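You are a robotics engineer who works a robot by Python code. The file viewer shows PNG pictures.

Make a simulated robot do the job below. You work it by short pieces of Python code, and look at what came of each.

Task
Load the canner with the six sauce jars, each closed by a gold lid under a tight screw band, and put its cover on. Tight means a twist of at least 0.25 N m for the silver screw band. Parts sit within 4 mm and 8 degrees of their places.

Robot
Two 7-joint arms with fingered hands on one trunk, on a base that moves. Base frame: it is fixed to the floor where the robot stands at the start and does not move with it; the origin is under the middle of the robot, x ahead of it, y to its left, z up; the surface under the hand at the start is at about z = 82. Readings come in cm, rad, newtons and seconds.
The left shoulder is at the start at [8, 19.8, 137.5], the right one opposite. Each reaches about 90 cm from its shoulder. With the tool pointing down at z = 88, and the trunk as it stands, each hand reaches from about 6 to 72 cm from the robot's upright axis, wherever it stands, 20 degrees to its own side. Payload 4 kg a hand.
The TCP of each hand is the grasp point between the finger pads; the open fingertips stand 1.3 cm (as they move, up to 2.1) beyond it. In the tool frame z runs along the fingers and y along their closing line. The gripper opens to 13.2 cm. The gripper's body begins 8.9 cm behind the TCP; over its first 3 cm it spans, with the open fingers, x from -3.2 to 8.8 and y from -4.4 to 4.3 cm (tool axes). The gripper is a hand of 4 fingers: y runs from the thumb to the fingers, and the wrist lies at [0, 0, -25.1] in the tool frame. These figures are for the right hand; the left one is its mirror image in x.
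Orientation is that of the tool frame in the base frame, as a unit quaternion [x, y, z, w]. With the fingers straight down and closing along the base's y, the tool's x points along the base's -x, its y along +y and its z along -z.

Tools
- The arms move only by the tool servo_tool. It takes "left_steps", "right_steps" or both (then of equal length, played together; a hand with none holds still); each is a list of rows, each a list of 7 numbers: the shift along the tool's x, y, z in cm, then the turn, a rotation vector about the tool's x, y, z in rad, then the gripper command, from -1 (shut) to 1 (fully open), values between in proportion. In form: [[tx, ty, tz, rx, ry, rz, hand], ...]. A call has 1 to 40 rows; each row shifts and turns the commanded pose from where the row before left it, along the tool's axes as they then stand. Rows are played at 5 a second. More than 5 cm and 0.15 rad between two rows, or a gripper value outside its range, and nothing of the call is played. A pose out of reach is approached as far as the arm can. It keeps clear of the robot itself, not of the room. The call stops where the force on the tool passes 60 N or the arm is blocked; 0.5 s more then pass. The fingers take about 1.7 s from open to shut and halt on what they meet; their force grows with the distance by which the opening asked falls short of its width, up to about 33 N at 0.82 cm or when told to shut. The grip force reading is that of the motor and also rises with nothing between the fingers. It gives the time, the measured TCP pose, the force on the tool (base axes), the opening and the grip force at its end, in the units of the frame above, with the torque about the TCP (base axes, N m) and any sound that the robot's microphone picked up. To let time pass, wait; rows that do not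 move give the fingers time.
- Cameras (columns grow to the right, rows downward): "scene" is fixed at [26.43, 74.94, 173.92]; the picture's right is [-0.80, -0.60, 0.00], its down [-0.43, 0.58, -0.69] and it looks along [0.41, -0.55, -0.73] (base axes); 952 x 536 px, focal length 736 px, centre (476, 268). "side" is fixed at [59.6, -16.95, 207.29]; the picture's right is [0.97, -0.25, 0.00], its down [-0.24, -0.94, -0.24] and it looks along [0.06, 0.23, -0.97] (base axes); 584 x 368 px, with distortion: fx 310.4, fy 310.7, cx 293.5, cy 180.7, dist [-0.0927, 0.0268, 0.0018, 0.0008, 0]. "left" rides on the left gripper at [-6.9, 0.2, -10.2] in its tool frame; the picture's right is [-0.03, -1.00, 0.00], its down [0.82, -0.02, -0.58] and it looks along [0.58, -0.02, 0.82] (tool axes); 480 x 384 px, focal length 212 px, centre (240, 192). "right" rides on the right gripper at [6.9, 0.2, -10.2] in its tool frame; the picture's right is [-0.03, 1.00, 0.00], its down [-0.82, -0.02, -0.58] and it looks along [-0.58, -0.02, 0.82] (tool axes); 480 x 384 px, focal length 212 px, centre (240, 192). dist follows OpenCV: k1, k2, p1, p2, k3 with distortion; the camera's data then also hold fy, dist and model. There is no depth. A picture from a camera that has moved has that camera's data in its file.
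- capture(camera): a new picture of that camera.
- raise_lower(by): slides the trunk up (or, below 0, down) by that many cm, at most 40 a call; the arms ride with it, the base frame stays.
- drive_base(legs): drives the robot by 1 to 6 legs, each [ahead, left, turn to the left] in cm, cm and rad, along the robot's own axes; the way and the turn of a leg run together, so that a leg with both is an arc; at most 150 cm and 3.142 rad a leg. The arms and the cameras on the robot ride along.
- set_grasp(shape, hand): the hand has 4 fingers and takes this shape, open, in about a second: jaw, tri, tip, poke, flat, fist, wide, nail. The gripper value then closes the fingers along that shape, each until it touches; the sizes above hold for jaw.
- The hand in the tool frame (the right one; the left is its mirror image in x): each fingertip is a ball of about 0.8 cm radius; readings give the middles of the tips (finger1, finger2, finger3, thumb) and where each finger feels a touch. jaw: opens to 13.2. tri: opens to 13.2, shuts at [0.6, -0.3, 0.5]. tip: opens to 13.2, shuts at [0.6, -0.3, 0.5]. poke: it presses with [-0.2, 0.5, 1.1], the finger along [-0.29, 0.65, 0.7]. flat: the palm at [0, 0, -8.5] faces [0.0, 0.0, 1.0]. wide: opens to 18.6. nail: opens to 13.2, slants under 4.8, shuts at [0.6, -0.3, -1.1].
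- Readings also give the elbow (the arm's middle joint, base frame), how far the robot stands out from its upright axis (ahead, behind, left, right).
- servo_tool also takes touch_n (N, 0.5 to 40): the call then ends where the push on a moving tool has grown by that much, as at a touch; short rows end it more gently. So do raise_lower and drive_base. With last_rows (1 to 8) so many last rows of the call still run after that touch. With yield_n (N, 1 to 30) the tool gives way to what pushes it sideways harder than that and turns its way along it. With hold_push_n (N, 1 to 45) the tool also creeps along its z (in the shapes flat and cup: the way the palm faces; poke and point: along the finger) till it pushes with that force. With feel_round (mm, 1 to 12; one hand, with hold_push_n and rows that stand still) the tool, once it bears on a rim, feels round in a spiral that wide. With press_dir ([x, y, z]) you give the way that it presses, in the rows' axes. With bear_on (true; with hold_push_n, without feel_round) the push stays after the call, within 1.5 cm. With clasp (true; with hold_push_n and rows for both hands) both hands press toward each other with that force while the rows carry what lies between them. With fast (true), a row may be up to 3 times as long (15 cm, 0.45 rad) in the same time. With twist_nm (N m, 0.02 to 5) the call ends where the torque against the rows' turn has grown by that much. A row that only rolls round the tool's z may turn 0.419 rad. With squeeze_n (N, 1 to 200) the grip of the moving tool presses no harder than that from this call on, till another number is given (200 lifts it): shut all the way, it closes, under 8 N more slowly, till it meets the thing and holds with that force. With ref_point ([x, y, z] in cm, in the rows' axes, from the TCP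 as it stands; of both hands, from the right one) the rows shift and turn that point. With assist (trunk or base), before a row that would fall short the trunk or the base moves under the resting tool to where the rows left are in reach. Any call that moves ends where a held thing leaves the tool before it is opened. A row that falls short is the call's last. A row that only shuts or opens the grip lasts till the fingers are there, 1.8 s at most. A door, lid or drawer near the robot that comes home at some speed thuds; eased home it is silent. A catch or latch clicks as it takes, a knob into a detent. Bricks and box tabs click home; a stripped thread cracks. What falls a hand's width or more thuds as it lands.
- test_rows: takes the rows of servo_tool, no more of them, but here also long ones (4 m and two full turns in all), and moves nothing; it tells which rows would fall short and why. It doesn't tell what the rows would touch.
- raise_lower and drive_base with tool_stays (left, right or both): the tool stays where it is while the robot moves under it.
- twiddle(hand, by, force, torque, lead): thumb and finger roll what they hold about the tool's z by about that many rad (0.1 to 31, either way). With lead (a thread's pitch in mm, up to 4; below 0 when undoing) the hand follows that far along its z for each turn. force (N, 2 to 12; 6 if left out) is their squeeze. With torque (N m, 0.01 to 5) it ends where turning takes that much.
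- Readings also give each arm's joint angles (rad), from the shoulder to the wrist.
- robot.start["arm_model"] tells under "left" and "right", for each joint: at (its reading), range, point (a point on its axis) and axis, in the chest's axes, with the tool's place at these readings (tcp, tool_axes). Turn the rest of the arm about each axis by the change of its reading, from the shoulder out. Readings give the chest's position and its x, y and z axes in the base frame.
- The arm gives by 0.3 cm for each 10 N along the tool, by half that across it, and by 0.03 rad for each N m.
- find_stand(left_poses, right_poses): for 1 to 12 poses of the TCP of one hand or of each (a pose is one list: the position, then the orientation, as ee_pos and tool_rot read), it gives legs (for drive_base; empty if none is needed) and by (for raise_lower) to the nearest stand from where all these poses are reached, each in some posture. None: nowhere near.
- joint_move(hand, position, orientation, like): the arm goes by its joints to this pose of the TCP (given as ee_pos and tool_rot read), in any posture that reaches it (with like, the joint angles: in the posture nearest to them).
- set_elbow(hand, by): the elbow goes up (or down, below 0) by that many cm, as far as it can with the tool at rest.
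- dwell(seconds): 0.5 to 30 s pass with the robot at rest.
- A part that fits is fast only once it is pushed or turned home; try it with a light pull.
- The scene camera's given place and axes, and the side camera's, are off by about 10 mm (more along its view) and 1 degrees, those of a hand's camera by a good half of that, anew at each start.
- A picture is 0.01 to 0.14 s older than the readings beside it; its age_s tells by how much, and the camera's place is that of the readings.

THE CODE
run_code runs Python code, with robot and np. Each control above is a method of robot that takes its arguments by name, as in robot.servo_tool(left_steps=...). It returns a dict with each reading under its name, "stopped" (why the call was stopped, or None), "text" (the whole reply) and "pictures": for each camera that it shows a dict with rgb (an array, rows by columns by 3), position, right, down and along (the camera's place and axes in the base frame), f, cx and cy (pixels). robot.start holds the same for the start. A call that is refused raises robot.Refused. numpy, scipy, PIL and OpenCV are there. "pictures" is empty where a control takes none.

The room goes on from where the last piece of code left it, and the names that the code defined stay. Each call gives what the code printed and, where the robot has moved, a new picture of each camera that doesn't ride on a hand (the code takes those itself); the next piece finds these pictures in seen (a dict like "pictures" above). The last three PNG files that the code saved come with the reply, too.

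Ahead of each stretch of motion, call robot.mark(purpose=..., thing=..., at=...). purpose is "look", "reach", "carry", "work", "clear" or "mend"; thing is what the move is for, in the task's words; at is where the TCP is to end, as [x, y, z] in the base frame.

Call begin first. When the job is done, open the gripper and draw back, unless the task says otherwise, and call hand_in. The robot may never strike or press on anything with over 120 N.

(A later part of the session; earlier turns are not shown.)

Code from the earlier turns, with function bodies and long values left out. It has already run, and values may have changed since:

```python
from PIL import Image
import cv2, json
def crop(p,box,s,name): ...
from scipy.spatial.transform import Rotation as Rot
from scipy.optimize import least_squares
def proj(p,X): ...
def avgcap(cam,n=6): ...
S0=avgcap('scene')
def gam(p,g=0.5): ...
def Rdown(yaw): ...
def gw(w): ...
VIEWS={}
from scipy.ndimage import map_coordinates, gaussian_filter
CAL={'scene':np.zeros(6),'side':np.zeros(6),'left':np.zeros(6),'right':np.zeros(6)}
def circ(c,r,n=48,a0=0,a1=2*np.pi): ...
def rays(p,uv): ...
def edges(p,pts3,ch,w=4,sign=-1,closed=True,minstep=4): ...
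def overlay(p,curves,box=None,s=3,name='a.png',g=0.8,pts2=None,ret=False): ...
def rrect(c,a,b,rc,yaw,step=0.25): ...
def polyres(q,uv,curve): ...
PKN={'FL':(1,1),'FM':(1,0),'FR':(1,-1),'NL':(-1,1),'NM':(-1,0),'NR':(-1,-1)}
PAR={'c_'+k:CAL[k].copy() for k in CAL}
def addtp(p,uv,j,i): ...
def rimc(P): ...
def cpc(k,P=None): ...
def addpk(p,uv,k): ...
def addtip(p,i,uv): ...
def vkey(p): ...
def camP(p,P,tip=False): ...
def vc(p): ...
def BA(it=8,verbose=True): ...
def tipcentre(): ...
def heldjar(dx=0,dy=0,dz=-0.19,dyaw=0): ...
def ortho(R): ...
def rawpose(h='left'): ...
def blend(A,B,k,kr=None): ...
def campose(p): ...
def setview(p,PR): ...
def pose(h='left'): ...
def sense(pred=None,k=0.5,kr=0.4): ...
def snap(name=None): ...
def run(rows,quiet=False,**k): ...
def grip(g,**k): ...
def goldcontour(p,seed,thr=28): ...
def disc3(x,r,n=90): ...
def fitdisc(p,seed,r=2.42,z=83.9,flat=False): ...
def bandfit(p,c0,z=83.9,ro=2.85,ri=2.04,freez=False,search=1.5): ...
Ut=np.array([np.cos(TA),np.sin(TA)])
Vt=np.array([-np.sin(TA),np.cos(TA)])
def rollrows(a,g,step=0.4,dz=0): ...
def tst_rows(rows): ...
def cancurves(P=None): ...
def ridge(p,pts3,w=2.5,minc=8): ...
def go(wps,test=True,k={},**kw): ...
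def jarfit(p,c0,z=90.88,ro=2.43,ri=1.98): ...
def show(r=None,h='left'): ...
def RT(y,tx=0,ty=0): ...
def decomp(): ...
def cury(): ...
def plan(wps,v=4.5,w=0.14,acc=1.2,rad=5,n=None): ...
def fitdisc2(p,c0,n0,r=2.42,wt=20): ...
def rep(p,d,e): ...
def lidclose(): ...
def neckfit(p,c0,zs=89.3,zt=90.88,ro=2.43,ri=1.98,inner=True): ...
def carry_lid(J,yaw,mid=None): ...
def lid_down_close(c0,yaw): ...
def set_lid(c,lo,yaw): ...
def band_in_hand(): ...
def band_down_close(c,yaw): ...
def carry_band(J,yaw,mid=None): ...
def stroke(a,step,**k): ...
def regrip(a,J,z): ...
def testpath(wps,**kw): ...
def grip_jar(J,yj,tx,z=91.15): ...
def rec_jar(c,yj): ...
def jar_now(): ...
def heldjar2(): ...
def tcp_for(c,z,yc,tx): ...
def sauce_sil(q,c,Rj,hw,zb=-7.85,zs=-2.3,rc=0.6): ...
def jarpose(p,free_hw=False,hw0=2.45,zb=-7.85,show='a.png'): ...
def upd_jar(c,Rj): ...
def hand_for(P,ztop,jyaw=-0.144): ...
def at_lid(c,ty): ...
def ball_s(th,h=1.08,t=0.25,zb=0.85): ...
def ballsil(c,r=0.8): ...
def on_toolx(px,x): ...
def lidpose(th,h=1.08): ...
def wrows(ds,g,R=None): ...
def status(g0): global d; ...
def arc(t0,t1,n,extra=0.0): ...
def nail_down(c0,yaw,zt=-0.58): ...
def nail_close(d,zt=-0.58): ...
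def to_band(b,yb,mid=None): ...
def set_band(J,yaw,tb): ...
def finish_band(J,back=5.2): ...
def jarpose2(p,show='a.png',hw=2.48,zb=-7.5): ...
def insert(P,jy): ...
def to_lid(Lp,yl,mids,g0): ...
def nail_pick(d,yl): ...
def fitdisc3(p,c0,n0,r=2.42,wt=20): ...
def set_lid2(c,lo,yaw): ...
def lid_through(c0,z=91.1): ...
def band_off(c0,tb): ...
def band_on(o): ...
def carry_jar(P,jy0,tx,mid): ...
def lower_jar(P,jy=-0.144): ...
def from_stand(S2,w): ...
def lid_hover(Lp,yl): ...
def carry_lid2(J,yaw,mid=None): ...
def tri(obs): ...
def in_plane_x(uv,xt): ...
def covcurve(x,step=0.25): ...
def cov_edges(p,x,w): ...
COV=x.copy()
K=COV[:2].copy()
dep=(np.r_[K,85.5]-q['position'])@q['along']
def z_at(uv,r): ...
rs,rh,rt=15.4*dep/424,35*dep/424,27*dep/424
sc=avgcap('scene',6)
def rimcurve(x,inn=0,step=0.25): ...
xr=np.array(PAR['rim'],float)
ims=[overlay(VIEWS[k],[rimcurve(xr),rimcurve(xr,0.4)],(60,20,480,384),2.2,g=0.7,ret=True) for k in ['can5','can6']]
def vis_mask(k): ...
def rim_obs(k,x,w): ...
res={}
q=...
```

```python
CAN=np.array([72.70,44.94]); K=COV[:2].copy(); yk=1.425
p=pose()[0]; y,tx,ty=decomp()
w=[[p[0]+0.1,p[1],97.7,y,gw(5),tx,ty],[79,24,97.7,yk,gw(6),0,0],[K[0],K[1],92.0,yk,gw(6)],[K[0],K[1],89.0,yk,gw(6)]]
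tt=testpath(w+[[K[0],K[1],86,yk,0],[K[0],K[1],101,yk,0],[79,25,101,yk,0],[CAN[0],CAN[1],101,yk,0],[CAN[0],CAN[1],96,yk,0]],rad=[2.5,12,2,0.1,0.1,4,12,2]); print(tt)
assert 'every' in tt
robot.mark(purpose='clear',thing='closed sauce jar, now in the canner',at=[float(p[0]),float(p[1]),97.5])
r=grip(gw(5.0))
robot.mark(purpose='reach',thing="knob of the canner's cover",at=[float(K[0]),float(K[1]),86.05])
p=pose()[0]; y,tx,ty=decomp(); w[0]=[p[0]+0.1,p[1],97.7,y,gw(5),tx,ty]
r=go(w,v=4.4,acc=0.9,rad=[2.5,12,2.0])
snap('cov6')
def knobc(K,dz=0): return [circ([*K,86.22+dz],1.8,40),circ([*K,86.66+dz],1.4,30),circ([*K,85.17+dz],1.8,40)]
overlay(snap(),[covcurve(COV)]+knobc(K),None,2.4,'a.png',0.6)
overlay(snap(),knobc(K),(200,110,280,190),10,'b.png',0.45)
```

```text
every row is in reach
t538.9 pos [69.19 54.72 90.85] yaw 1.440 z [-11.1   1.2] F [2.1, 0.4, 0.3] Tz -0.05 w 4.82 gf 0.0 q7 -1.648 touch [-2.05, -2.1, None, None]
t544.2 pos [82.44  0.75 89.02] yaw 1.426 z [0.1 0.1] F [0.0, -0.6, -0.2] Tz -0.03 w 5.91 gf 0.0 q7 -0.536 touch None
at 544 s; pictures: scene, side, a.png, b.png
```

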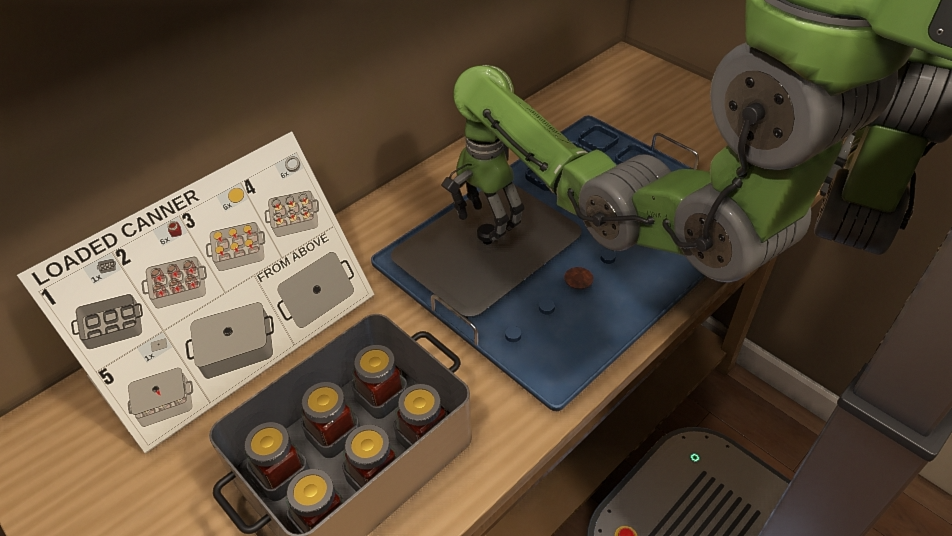

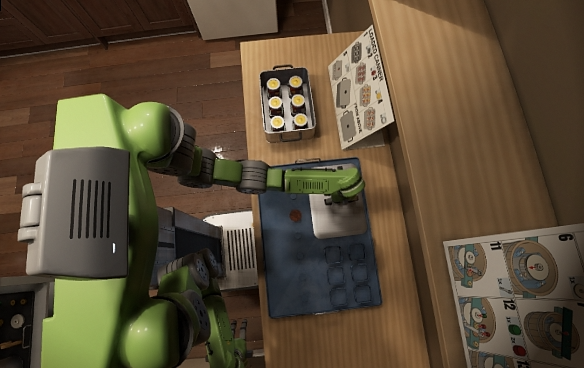

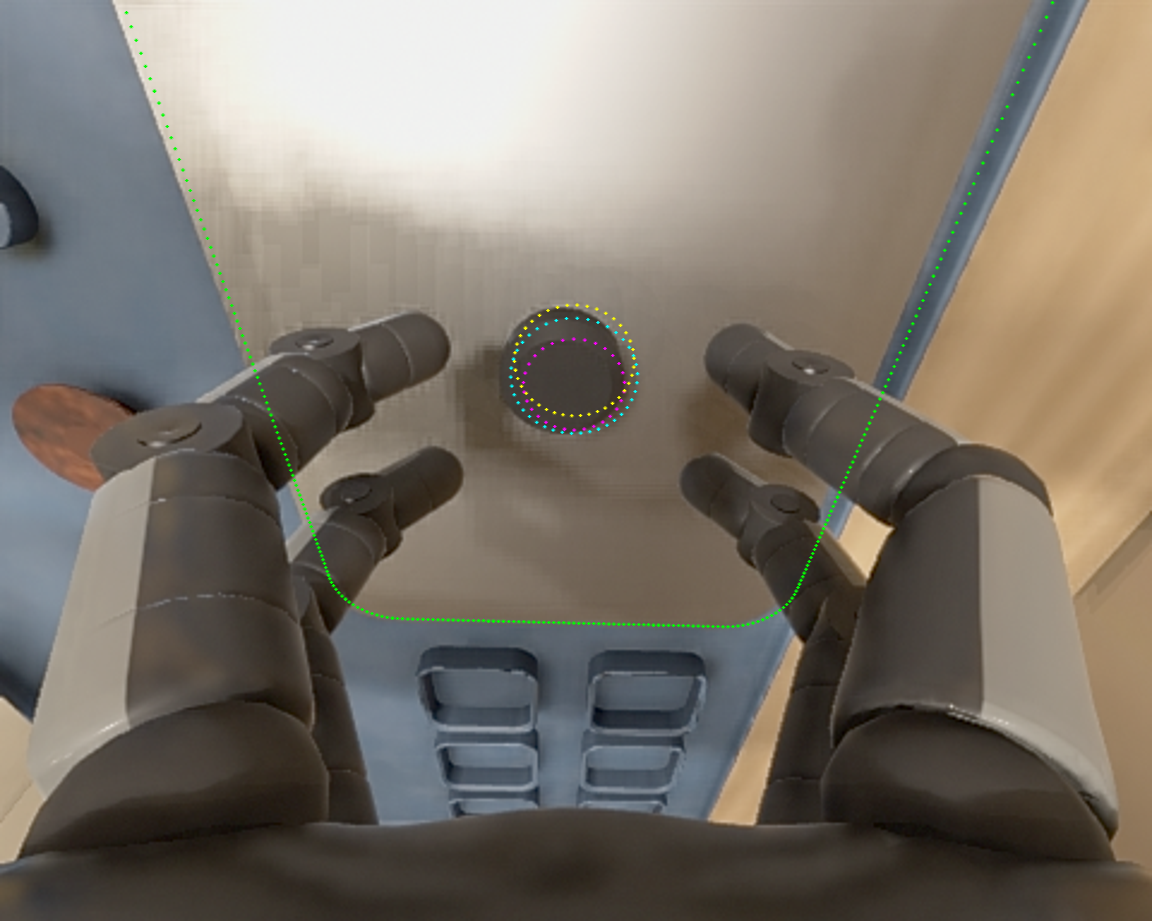

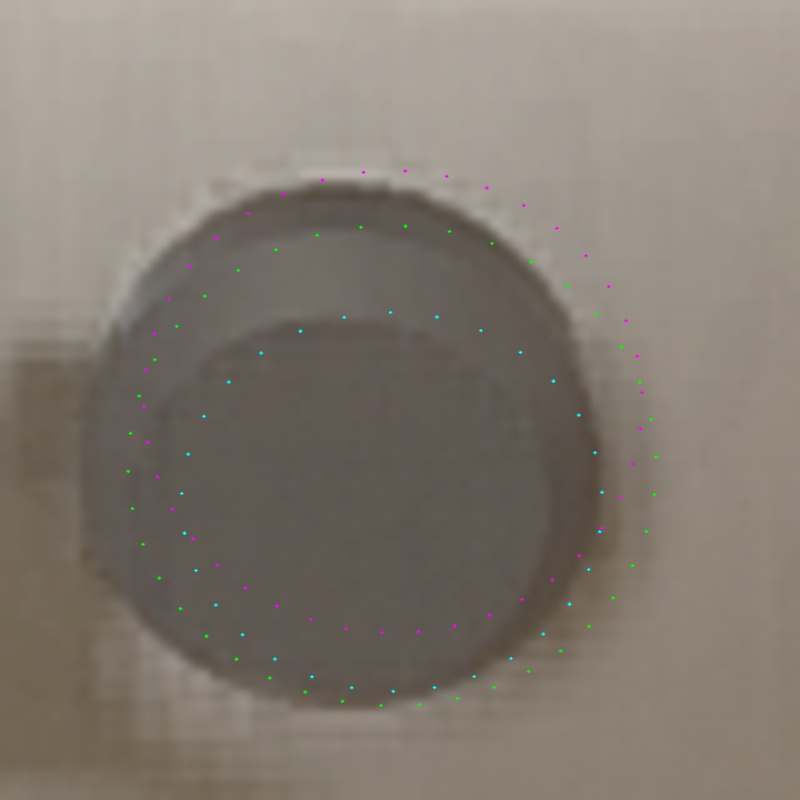

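```python
def cov_obs(p,Pc,w):
    a=p['rgb'].astype(float); ch=100*(a[...,0]-a[...,2])/(a[...,0]+a[...,2]+10)
    from scipy.ndimage import minimum_filter
    ee=edges(p,Pc,ch,w,-1,minstep=3)
    mn=minimum_filter(gaussian_filter(ch,0.7),7); i=np.clip(np.round(ee).astype(int),0,[479,383])
    ee=ee[mn[i[:,1],i[:,0]]<-8]
    return ee[(ee[:,1]<135)|((ee[:,1]>225)&(ee[:,0]>150)&(ee[:,0]<315))]
p_=snap(); q=vc(p_); x=COV.copy(); x[:2]-=0.33*Ut[:2]
for w in (5,3,2):
    ee=cov_obs(p_,covcurve(x,0.2),w)
    s=least_squares(lambda y:polyres(q,ee,covcurve(np.r_[y,COV[4:]],0.15)),x[:4],loss='cauchy',f_scale=0.4,diff_step=1e-4); x=np.r_[s.x,COV[4:]]
print(['%.4f'%v for v in x],np.median(abs(s.fun)),len(ee))
COV2=x.copy()
def knob_sil(q,k,rh=1.8,h=1.03):
    P_=np.vstack([circ([k[0],k[1],k[2]],rh,72),circ([k[0],k[1],k[2]-h],rh,72),circ([k[0],k[1],k[2]+0.44],rh-0.4,72)])
    from scipy.spatial import ConvexHull
    return P_[ConvexHull(proj(q,P_)).vertices]
k=np.r_[x[:2],86.22]; lum=p_['rgb'].astype(float).mean(2)
for w in (4,2):
    e2=edges(p_,knob_sil(q,k),lum,w,1,minstep=3)
    s=least_squares(lambda y:polyres(q,e2,knob_sil(q,y)),k,loss='cauchy',f_scale=0.4,diff_step=1e-4); k=s.x
print(k,np.median(abs(s.fun)),len(e2))
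overlay(p_,[covcurve(x)]+knobc(x[:2]),None,2.4,'a.png',0.6,pts2=ee)
overlay(p_,knobc(k[:2],k[2]-86.22),(200,110,280,190),10,'b.png',0.45,pts2=e2)
SC1=avgcap('scene',8); SD1=avgcap('side',8)
crop(gam(SC1,0.7),(200,300,490,536),4,'c.png')
```

```text
['81.9675', '0.4569', '83.1840', '-0.1415', '21.8544', '29.7022', '2.8272'] 0.09101981097132658 177
[82.02  0.67 86.14] 0.1226933780170851 74
at 544 s; pictures: a.png, b.png, c.png
```

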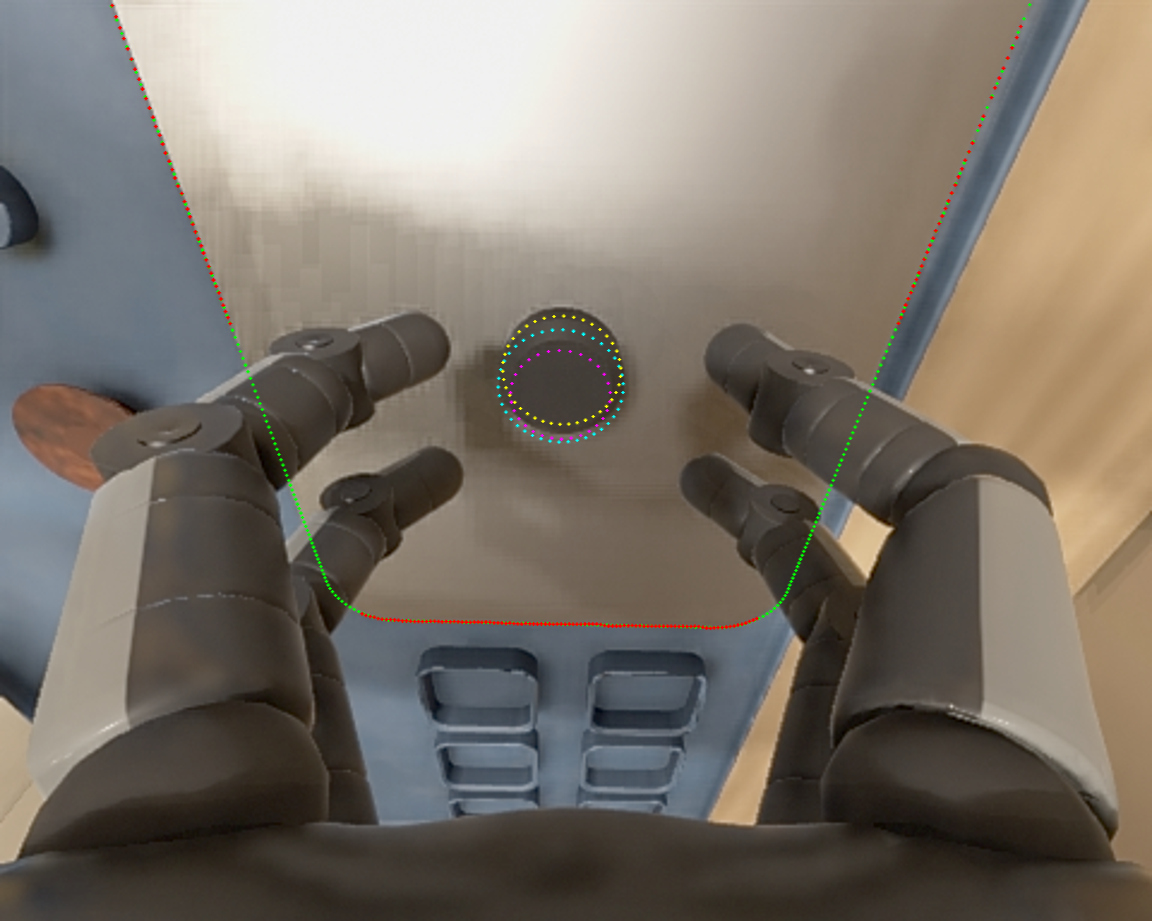

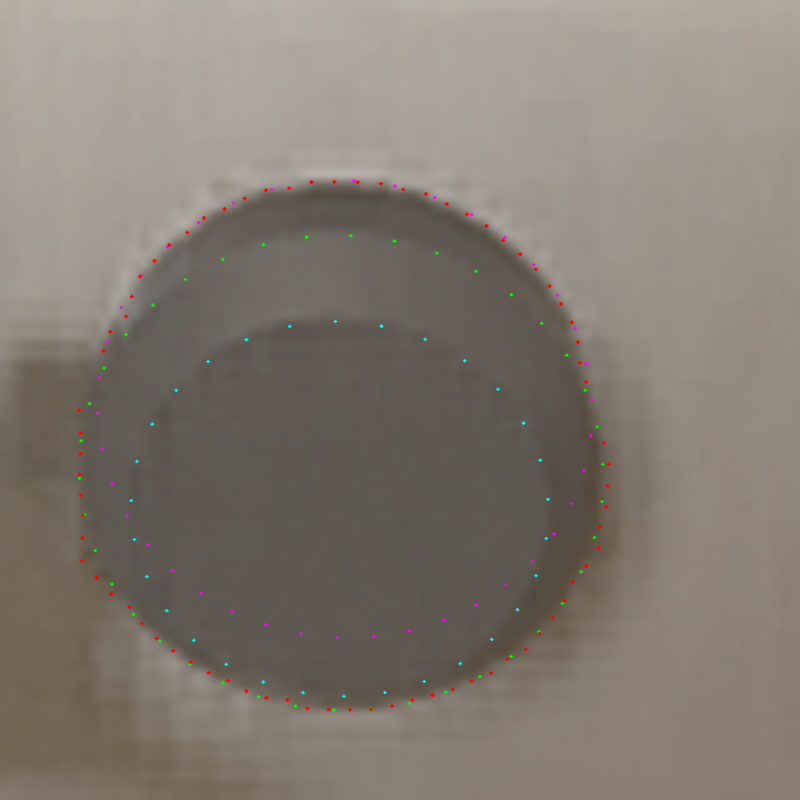

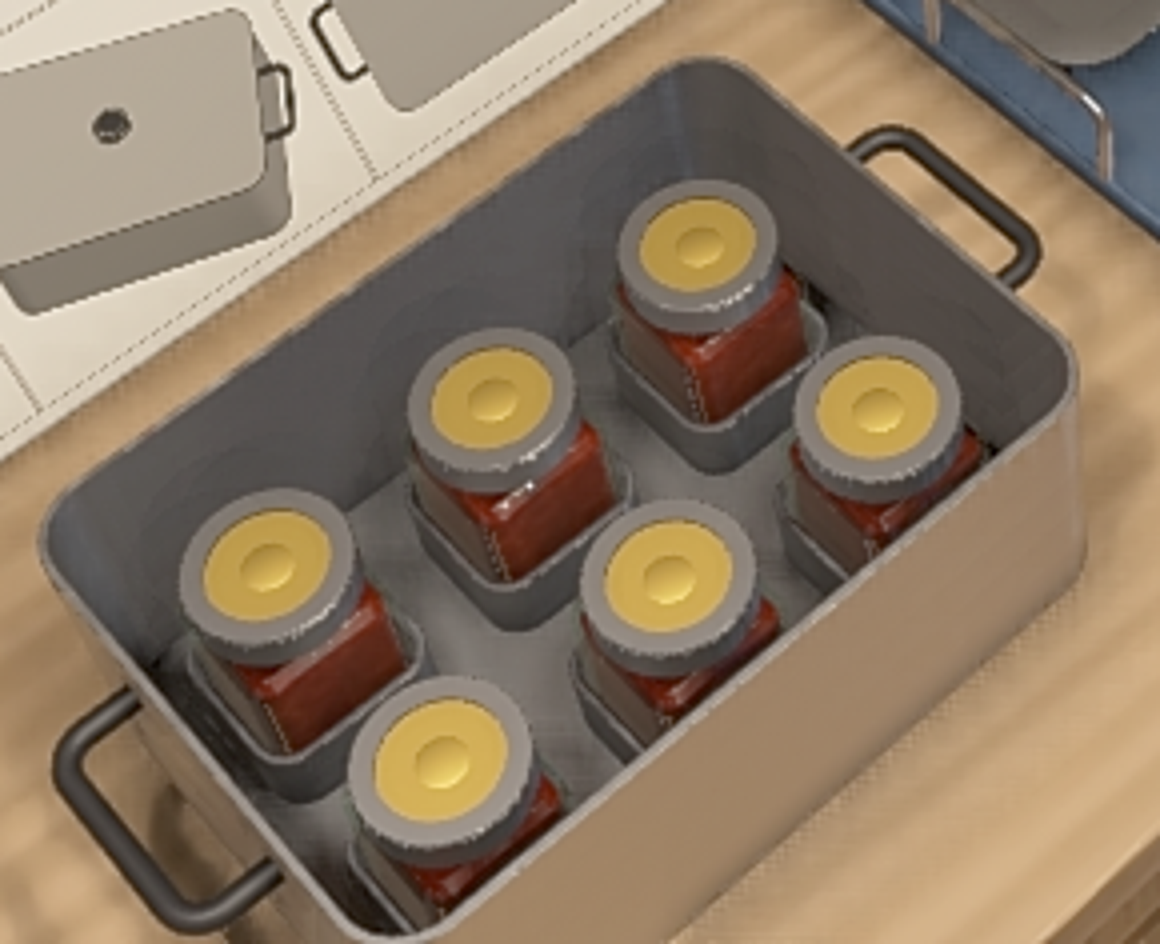

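```python
print(CAL.keys(), PAR.keys(), SC1.get('cam'), SD1.get('cam'))
SC1['cam']='scene'; SD1['cam']='side'
q=vc(SC1); a=SC1['rgb'].astype(float); g=a[...,0]-a[...,2]
for kx in PKN:
    c0=cpc(kx,PAR); x=np.r_[c0[:2],91.0]
    for w in (5,2.5):
        ee=edges(SC1,circ(x,2.04,72),g,w,-1,minstep=6)
        s=least_squares(lambda y:polyres(q,ee,circ(np.r_[y[:2],91.0],y[2],72)),np.r_[x[:2],2.04],loss='cauchy',f_scale=0.3); x=np.r_[s.x[:2],91.0]
    o=x[:2]-c0[:2]; print(kx,np.round(x,2),'r %.3f'%s.x[2],'off u %.2f v %.2f'%(o@Ut[:2],o@Vt[:2]),'%.2f'%np.median(abs(s.fun)))
overlay(SC1,[rimcurve(np.r_[CAN,93.38,xr[3:]],0.15),rimcurve(np.r_[CAN,93.38,xr[3:]],-0.15)],(200,300,490,536),4,'a.png',0.7)
overlay(SD1,[rimcurve(np.r_[CAN,93.38,xr[3:]],-0.15,0.6)],(245,55,330,150),10,'b.png',0.7)
```

```text
dict_keys(['scene', 'side', 'left', 'right']) dict_keys(['c_scene', 'c_side', 'c_left', 'c_right', 'lidA', 'lidB', 'lidC', 'lidD', 'lidE', 'lidF', 'lid', 'jar1', 'jar2', 'jard', 'floor', 'tp', 'tpi', 'bandF', 'band', 'rim', 'pk', 'tipr', 'jar3', 'jar4', 'jar5', 'jar6', 'v139841737166464', 'v139841737049664', 'v139841737165824', 'v139841729432320', 'v139841729290560', 'v139841726210496', 'v139841726282752', 'v139841726165760']) None None
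FL [79.   53.17 91.  ] r 2.011 off u 0.16 v -0.06 0.10
FM [77.69 44.27 91.  ] r 2.010 off u 0.15 v -0.04 0.09
FR [76.4  35.36 91.  ] r 2.007 off u 0.16 v -0.02 0.08
NL [69.49 54.56 91.  ] r 2.012 off u 0.15 v -0.05 0.08
NM [68.2  45.66 91.  ] r 2.014 off u 0.15 v -0.02 0.09
NR [66.89 36.75 91.  ] r 2.013 off u 0.14 v -0.01 0.09
at 544 s; pictures: a.png, b.png
```

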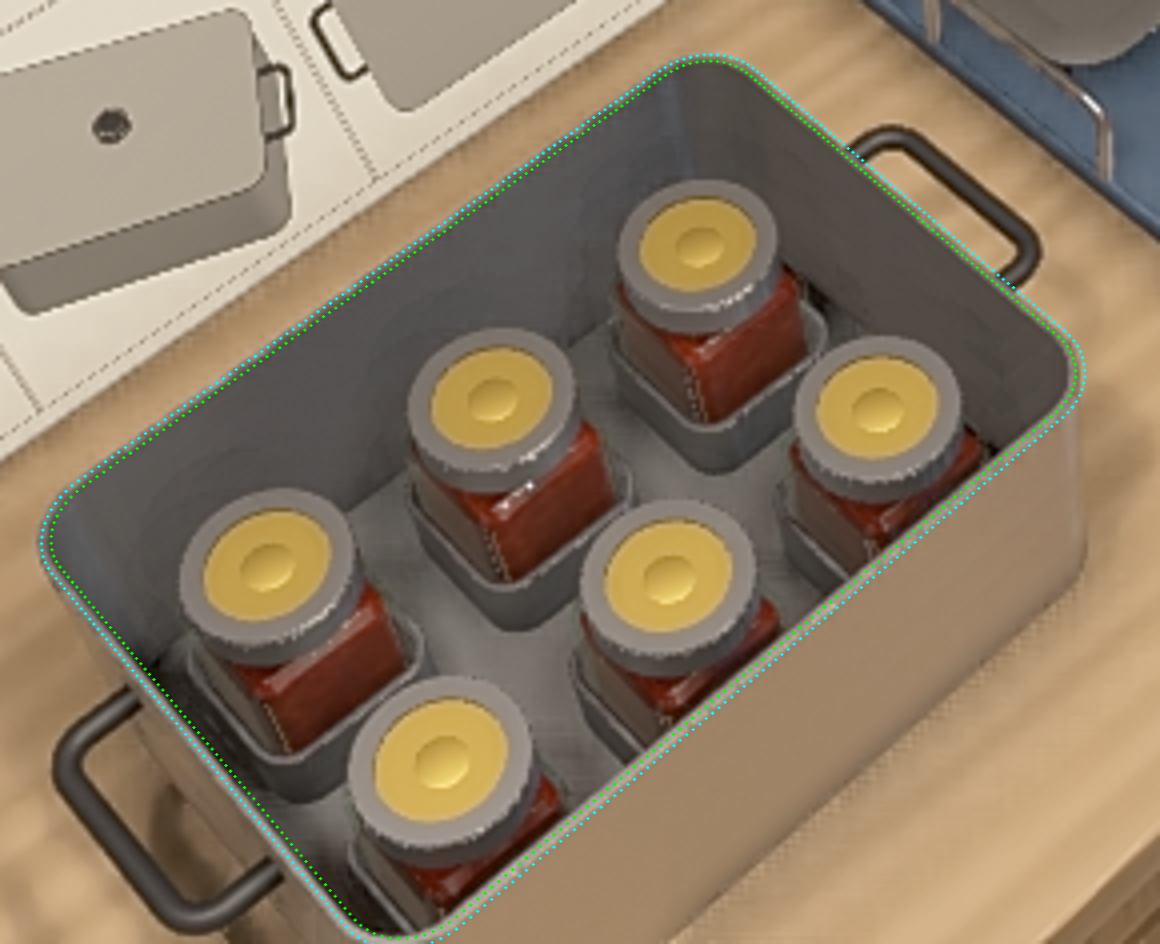

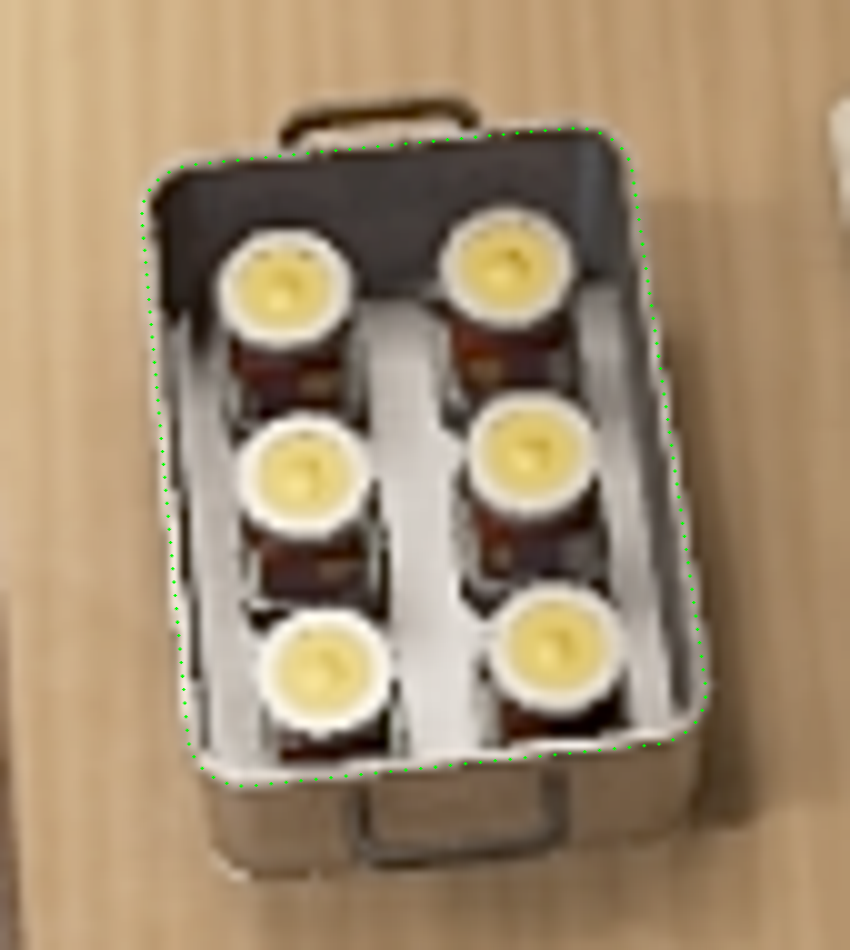

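```python
K=np.array([82.02,0.65]); yk=1.428
t=K-(Rdown(yk)@[0,-0.04,0])[:2]
r=go([[t[0],t[1],87.9,yk,gw(4.6)],[t[0],t[1],86.02,yk,gw(3.4)]],v=0.9,rad=0.3)
def fit_knob(p_,k):
    q=vc(p_); lum=p_['rgb'].astype(float).mean(2)
    for w in (4,2):
        e2=edges(p_,knob_sil(q,k),lum,w,1,minstep=3)
        s=least_squares(lambda y:polyres(q,e2,knob_sil(q,y)),k,loss='cauchy',f_scale=0.3,diff_step=1e-4); k=s.x
    p,R=pose(); print('knob',k,'%.2f'%np.median(abs(s.fun)),len(e2),'in tool',R.T@(k-p))
    return k,e2
k,e2=fit_knob(snap(),np.r_[K,86.14])
overlay(snap(),knobc(k[:2],k[2]-86.22),(150,100,330,270),5.5,'a.png',0.5,pts2=e2)
```

```text
t545.5 pos [82.05  0.61 86.04] yaw 1.429 z [0.1 0.1] F [-0.4, -0.6, -0.5] Tz 0.0 w 3.55 gf 0.1 q7 -0.475 touch None
knob [82.1   0.64 86.18] 0.13 67 in tool [-0.04 -0.05 -0.13]
at 545 s; pictures: scene, side, a.png
```

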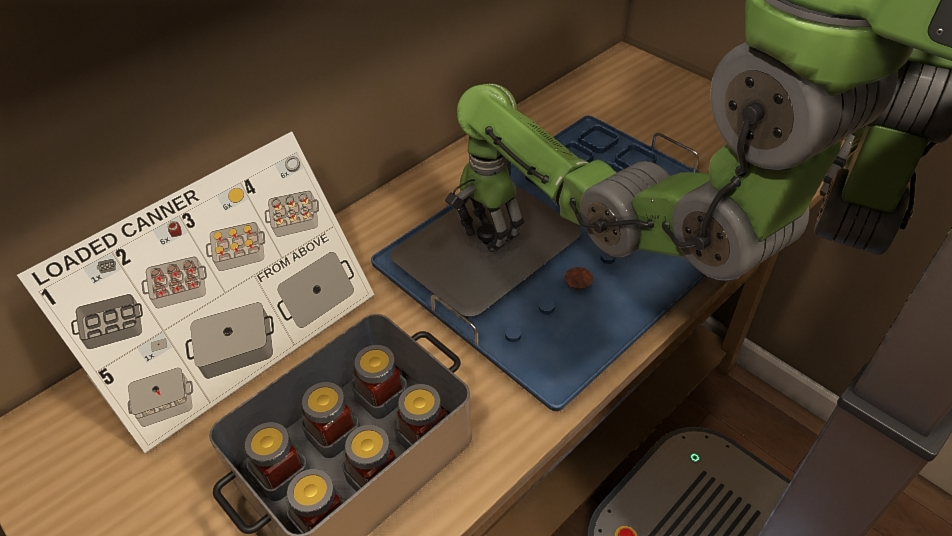

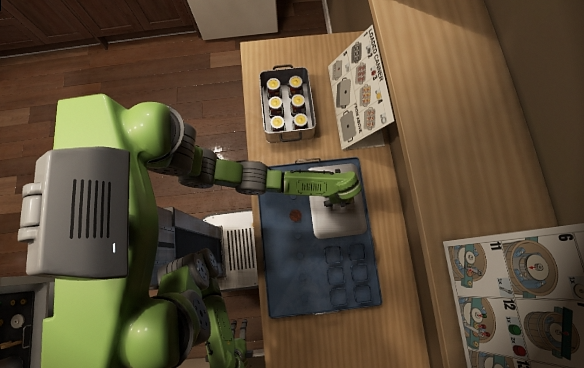

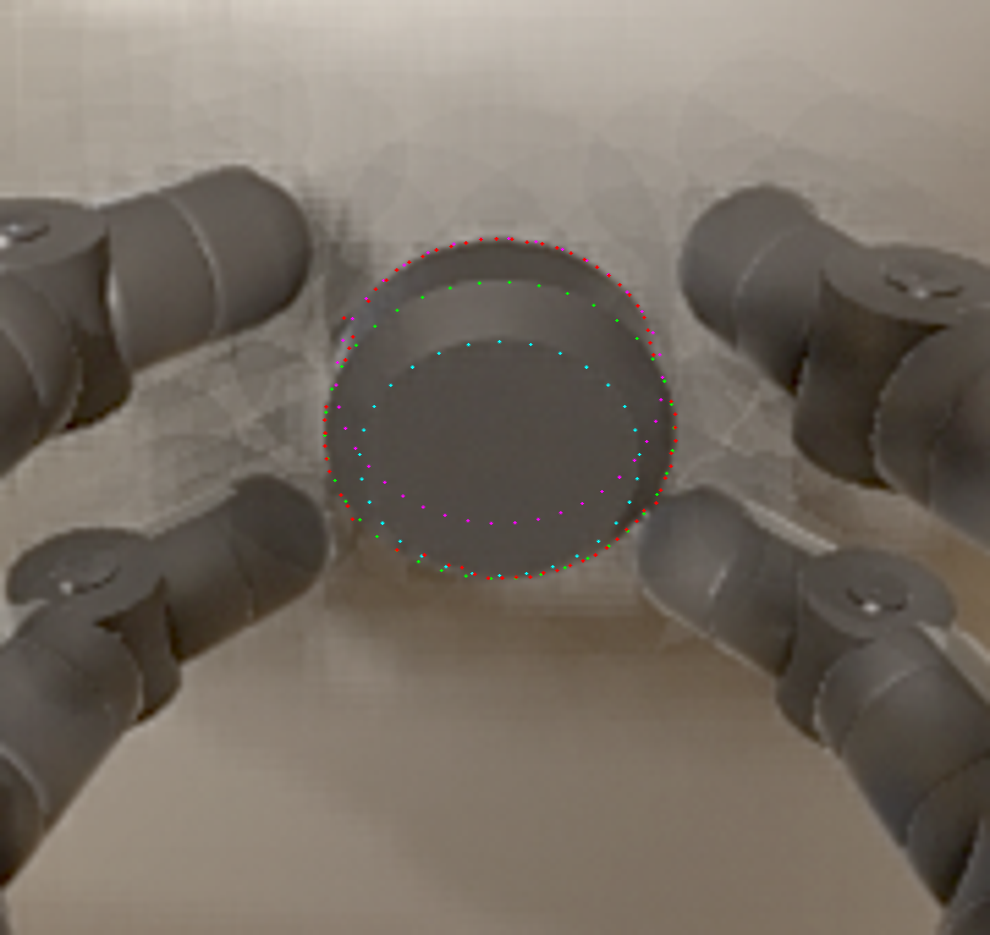

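```python
r=grip(-1,squeeze_n=18)
print(r['left_fingertips'],r.get('left_touch'))
k,e2=fit_knob(snap(),k)
def fit_cover(p_,x,free=(0,1,2,3),ws=(4,2.5,2),obs=cov_obs):
    q=vc(p_); x=np.array(x,float)
    def cur(x,step=0.2):
        Rc=Rot.from_rotvec([x[4],x[5],0]).as_matrix()
        return rrect([0,0,0],COV[4],COV[5],COV[6],x[3],step)@Rc.T+x[:3]
    for w in ws:
        ee=obs(p_,cur(x),w)
        def F(y):
            xx=x.copy(); xx[list(free)]=y; return polyres(q,ee,cur(xx,0.15))
        s=least_squares(F,x[list(free)]+1e-6,loss='cauchy',f_scale=0.4,x_scale=np.array([1,1,1,.07,.07,.07])[list(free)],jac='3-point',diff_step=None); x[list(free)]=s.x
    print('cover',['%.4f'%v for v in x],'%.2f'%np.median(abs(s.fun)),len(ee))
    return x,ee,cur(x)
xc,ee,cv=fit_cover(snap(),np.r_[COV2[:4],0,0])
snap('cov7'); P7,R7=pose(); K7=k.copy(); X7=xc.copy()
overlay(snap(),[cv]+knobc(k[:2],k[2]-86.22),None,2.4,'a.png',0.6,pts2=ee)
```

```text
t546.8 pos [82.08  0.59 86.06] yaw 1.429 z [0.2 0.2] F [1.9, -1.0, 0.3] Tz 0.0 w 1.74 gf 16.3 q7 -0.475 touch [0.49, 0.44, 0.52, 0.47]
[[-1.83, 1.85, 0.56], [1.81, 1.3, 0.56], [1.71, -1.38, 0.53], [-1.82, -1.89, 0.54]] [[-1.59, 1.2, 0.49], [1.3, 0.88, 0.44], [1.36, -1.04, 0.52], [-1.55, -1.39, 0.47]]
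knob [82.14  0.62 86.2 ] 0.18 63 in tool [-0.04 -0.05 -0.14]
cover ['82.0995', '0.4138', '83.2744', '-0.1401', '0.0000', '0.0000'] 0.10 139
at 547 s; pictures: scene, side, a.png
```

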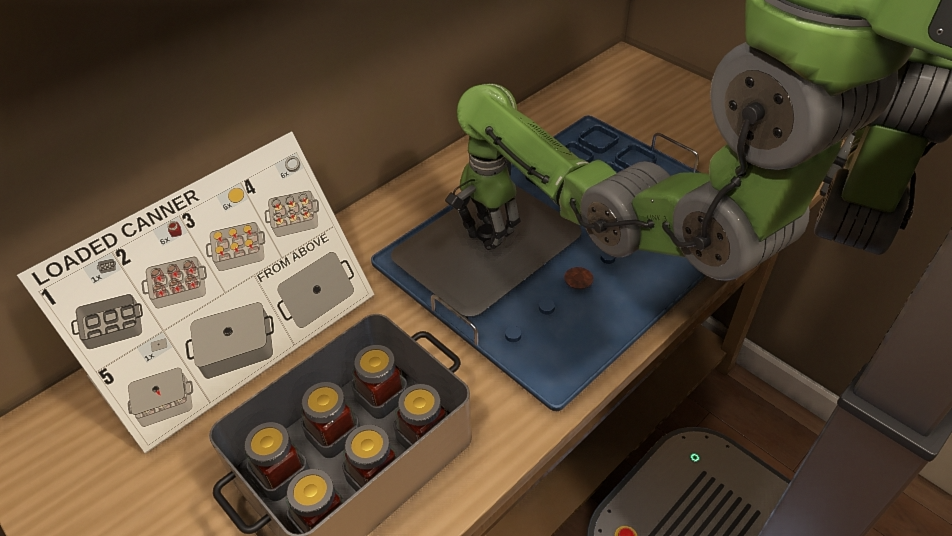

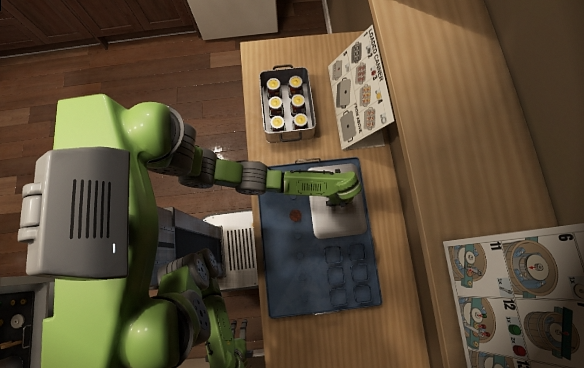

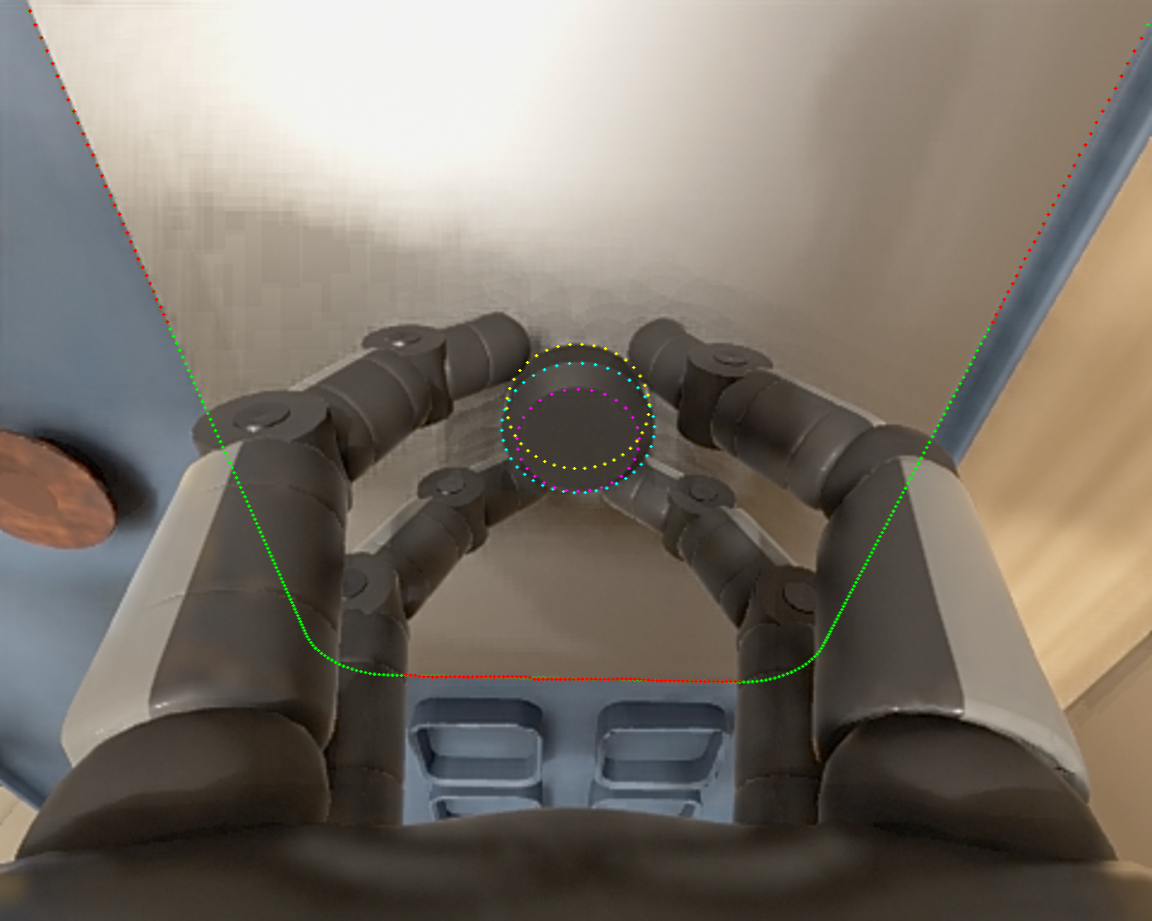

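```python
qs,qd=vc(SC1),vc(SD1)
card=[]
for a_,b_ in [((145,451),(329,66)),((374,294),(341,150)),((292,131),(395,120)),((17,273),(371,24))]:
    X,e=tri([(qs,np.array(a_,float)),(qd,np.array(b_,float))]); card.append(X); print(X,e,'u,v from canner',(X[:2]-CAN)@Ut[:2],(X[:2]-CAN)@Vt[:2])
p=pose()[0]; print('cover u,v',(p[:2]-CAN)@Ut[:2],(p[:2]-CAN)@Vt[:2])
for mid in ([78,24],[77.5,22]):
    w=[[p[0],p[1],100.3,yk,-1],[*mid,100.3,yk,-1],[CAN[0],CAN[1],100.3,yk,-1],[CAN[0],CAN[1],96,yk,-1]]
    print(mid,(np.array(mid)-CAN)@Ut[:2],testpath(w,rad=[6,10,2]))
w=[[p[0],p[1],100.3,yk,-1],[CAN[0],CAN[1],100.3,yk,-1],[CAN[0],CAN[1],96,yk,-1]]
print(testpath(w,rad=[6,2]))
```

```text
[97.47 62.55 82.42] [array([-2.2, -0.7]), array([-0.4,  0.6])] u,v from canner 21.905304273501528 21.06595388984222
[90.86 21.18 82.51] [array([0., 0.]), array([ 0., -0.])] u,v from canner 21.465012440777503 -20.821984008099676
[106.03  19.03 108.47] [array([-2.1, -1. ]), array([-0.7,  0.7])] u,v from canner 36.78611650594382 -20.708010765753134
[111.26  60.46 108.99] [array([-0.4, -0.2]), array([-0.1,  0.1])] u,v from canner 35.85241204768109 21.03639373411505
cover u,v 15.820315572322052 -42.48277838541272
[78, 24] 8.329878805632067 every row is in reach
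[77.5, 22] 8.130265402921792 every row is in reach
every row is in reach
at 547 s; pictures: scene, side
```

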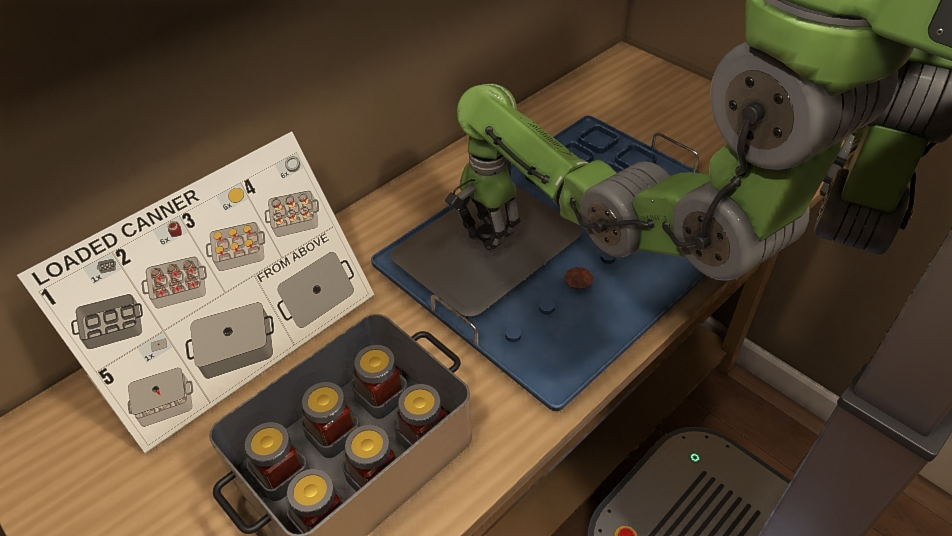

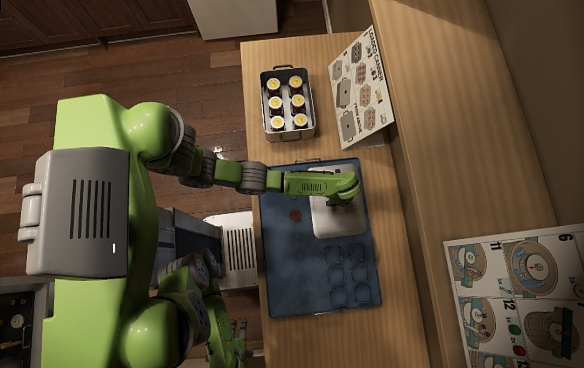

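```python
robot.mark(purpose='carry',thing='cover onto the canner',at=[float(CAN[0]),float(CAN[1]),96.3])
p=pose()[0]
r=go([[p[0],p[1],88.6,yk,-1]],v=1.0,acc=0.4)
print(r['left_fingertips'],r.get('left_touch'),r['left_wrist_torque'])
k,e2=fit_knob(snap(),K7+(pose()[0]-P7))
x_=X7.copy(); x_[:3]+=pose()[0]-P7
xc,ee,cv=fit_cover(snap(),x_,free=(0,1,2,3,4,5),ws=(8,4,2.5,2))
overlay(snap(),[cv]+knobc(k[:2],k[2]-86.22),None,2.4,'a.png',0.6,pts2=ee)
print('same fit at rest:'); _=fit_cover(VIEWS['cov7'],X7,free=(0,1,2,3,4,5))
```

```text
t548.0 pos [82.02  0.62 88.58] yaw 1.428 z [-0.3 -0.1] F [-0.6, -0.3, -5.0] Tz 0.04 w 1.63 gf 17.8 q7 -0.534 touch [0.47, 0.39, 0.47, 0.4]
[[-1.82, 1.55, 0.49], [1.84, 0.94, 0.4], [1.79, -1.02, 0.43], [-1.89, -1.6, 0.38]] [[-1.49, 1.13, 0.47], [1.46, 0.74, 0.39], [1.39, -0.75, 0.47], [-1.43, -1.29, 0.4]] [0.0, 0.01, 0.04]
knob [82.05  0.7  88.84] 0.18 41 in tool [-0.08 -0.02 -0.26]
cover ['83.3066', '2.6810', '87.1167', '-0.1438', '-0.0264', '-0.0015'] 0.18 96
same fit at rest:
cover ['82.1189', '0.4513', '83.2820', '-0.1416', '-0.0009', '0.0026'] 0.10 139
at 548 s; pictures: scene, side, a.png
```

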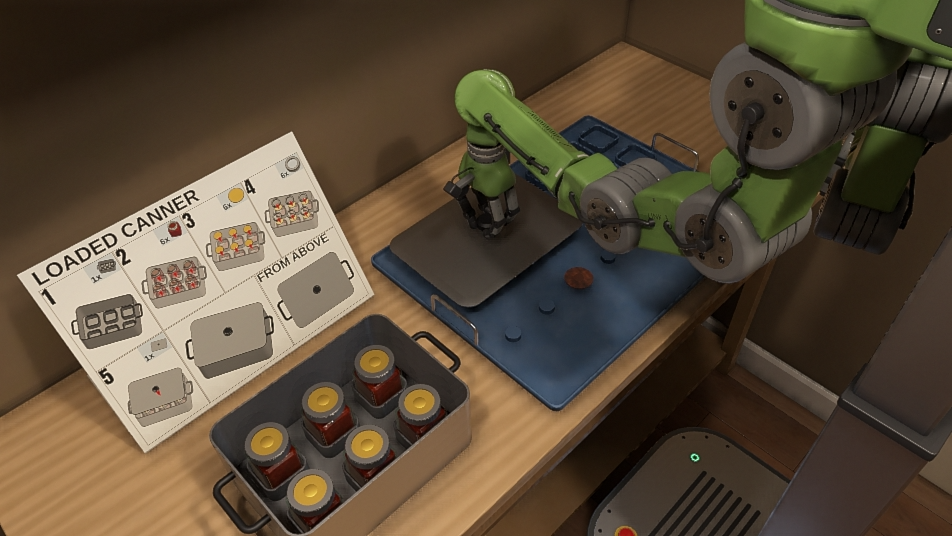

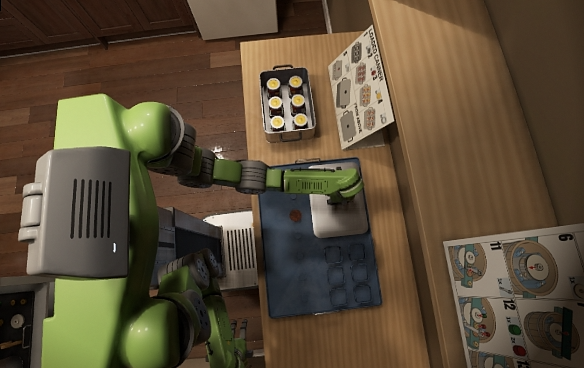

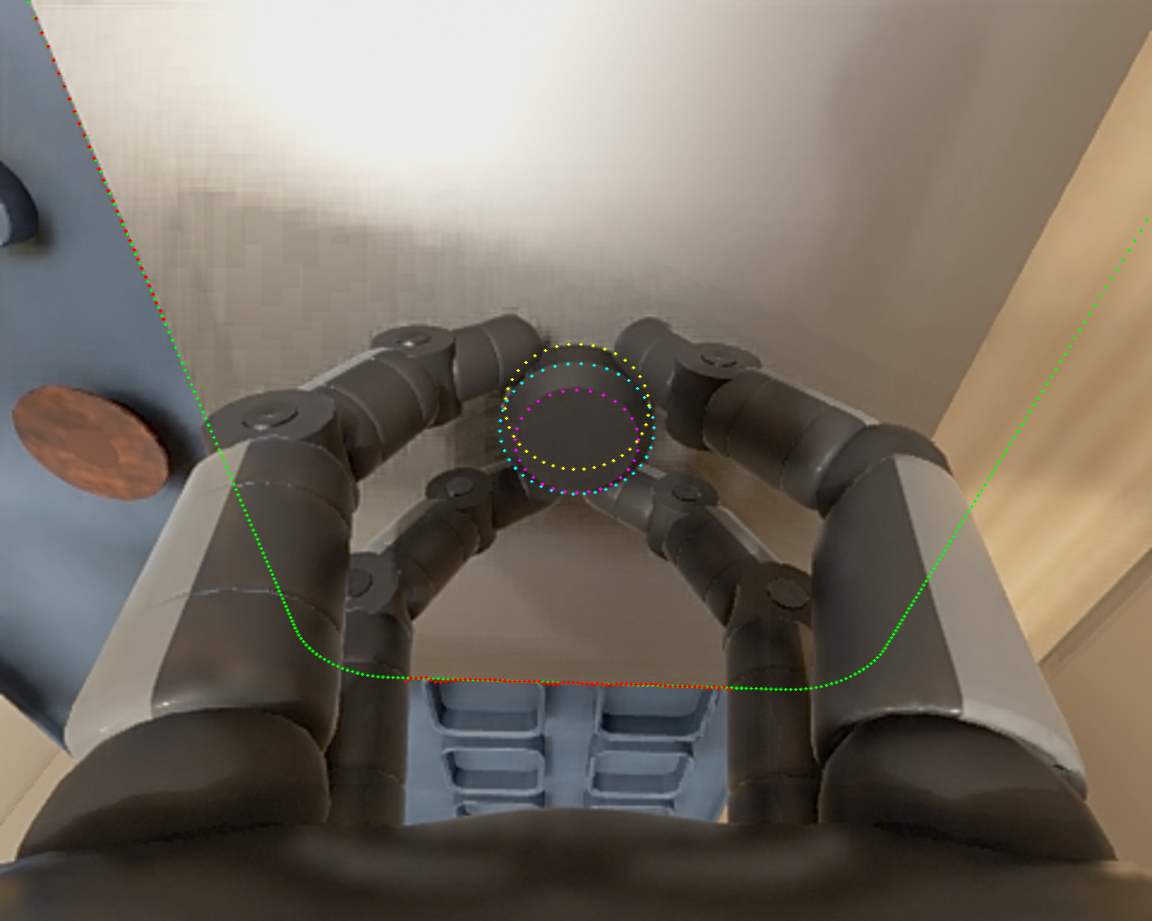

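```python
def cov_obs2(p,Pc,w):
    a=p['rgb'].astype(float); ch=100*(a[...,0]-a[...,2])/(a[...,0]+a[...,2]+10)
    ee=edges(p,Pc,ch,w,0,minstep=1.5)
    return ee[(ee[:,1]<150)|((ee[:,1]>240)&(ee[:,0]>174)&(ee[:,0]<298))]
print('rest'); X7,_,_=fit_cover(VIEWS['cov7'],X7,free=(0,1,2,3,4,5),obs=cov_obs2)
x_=X7.copy(); x_[:3]+=pose()[0]-P7
xc,ee,cv=fit_cover(snap(),x_,free=(0,1,2,3,4,5),ws=(6,3,2),obs=cov_obs2)
print('shift',xc[:3]-X7[:3],'hand shift',pose()[0]-P7)
overlay(snap(),[cv],None,2.4,'a.png',0.6,pts2=ee)
```

```text
rest
cover ['82.1238', '0.4576', '83.2843', '-0.1403', '-0.0012', '0.0022'] 0.09 140
cover ['81.8857', '0.2183', '85.8024', '-0.1582', '-0.0076', '0.0044'] 0.11 140
shift [-0.24 -0.24  2.52] hand shift [-0.07  0.03  2.52]
at 548 s; pictures: a.png
```

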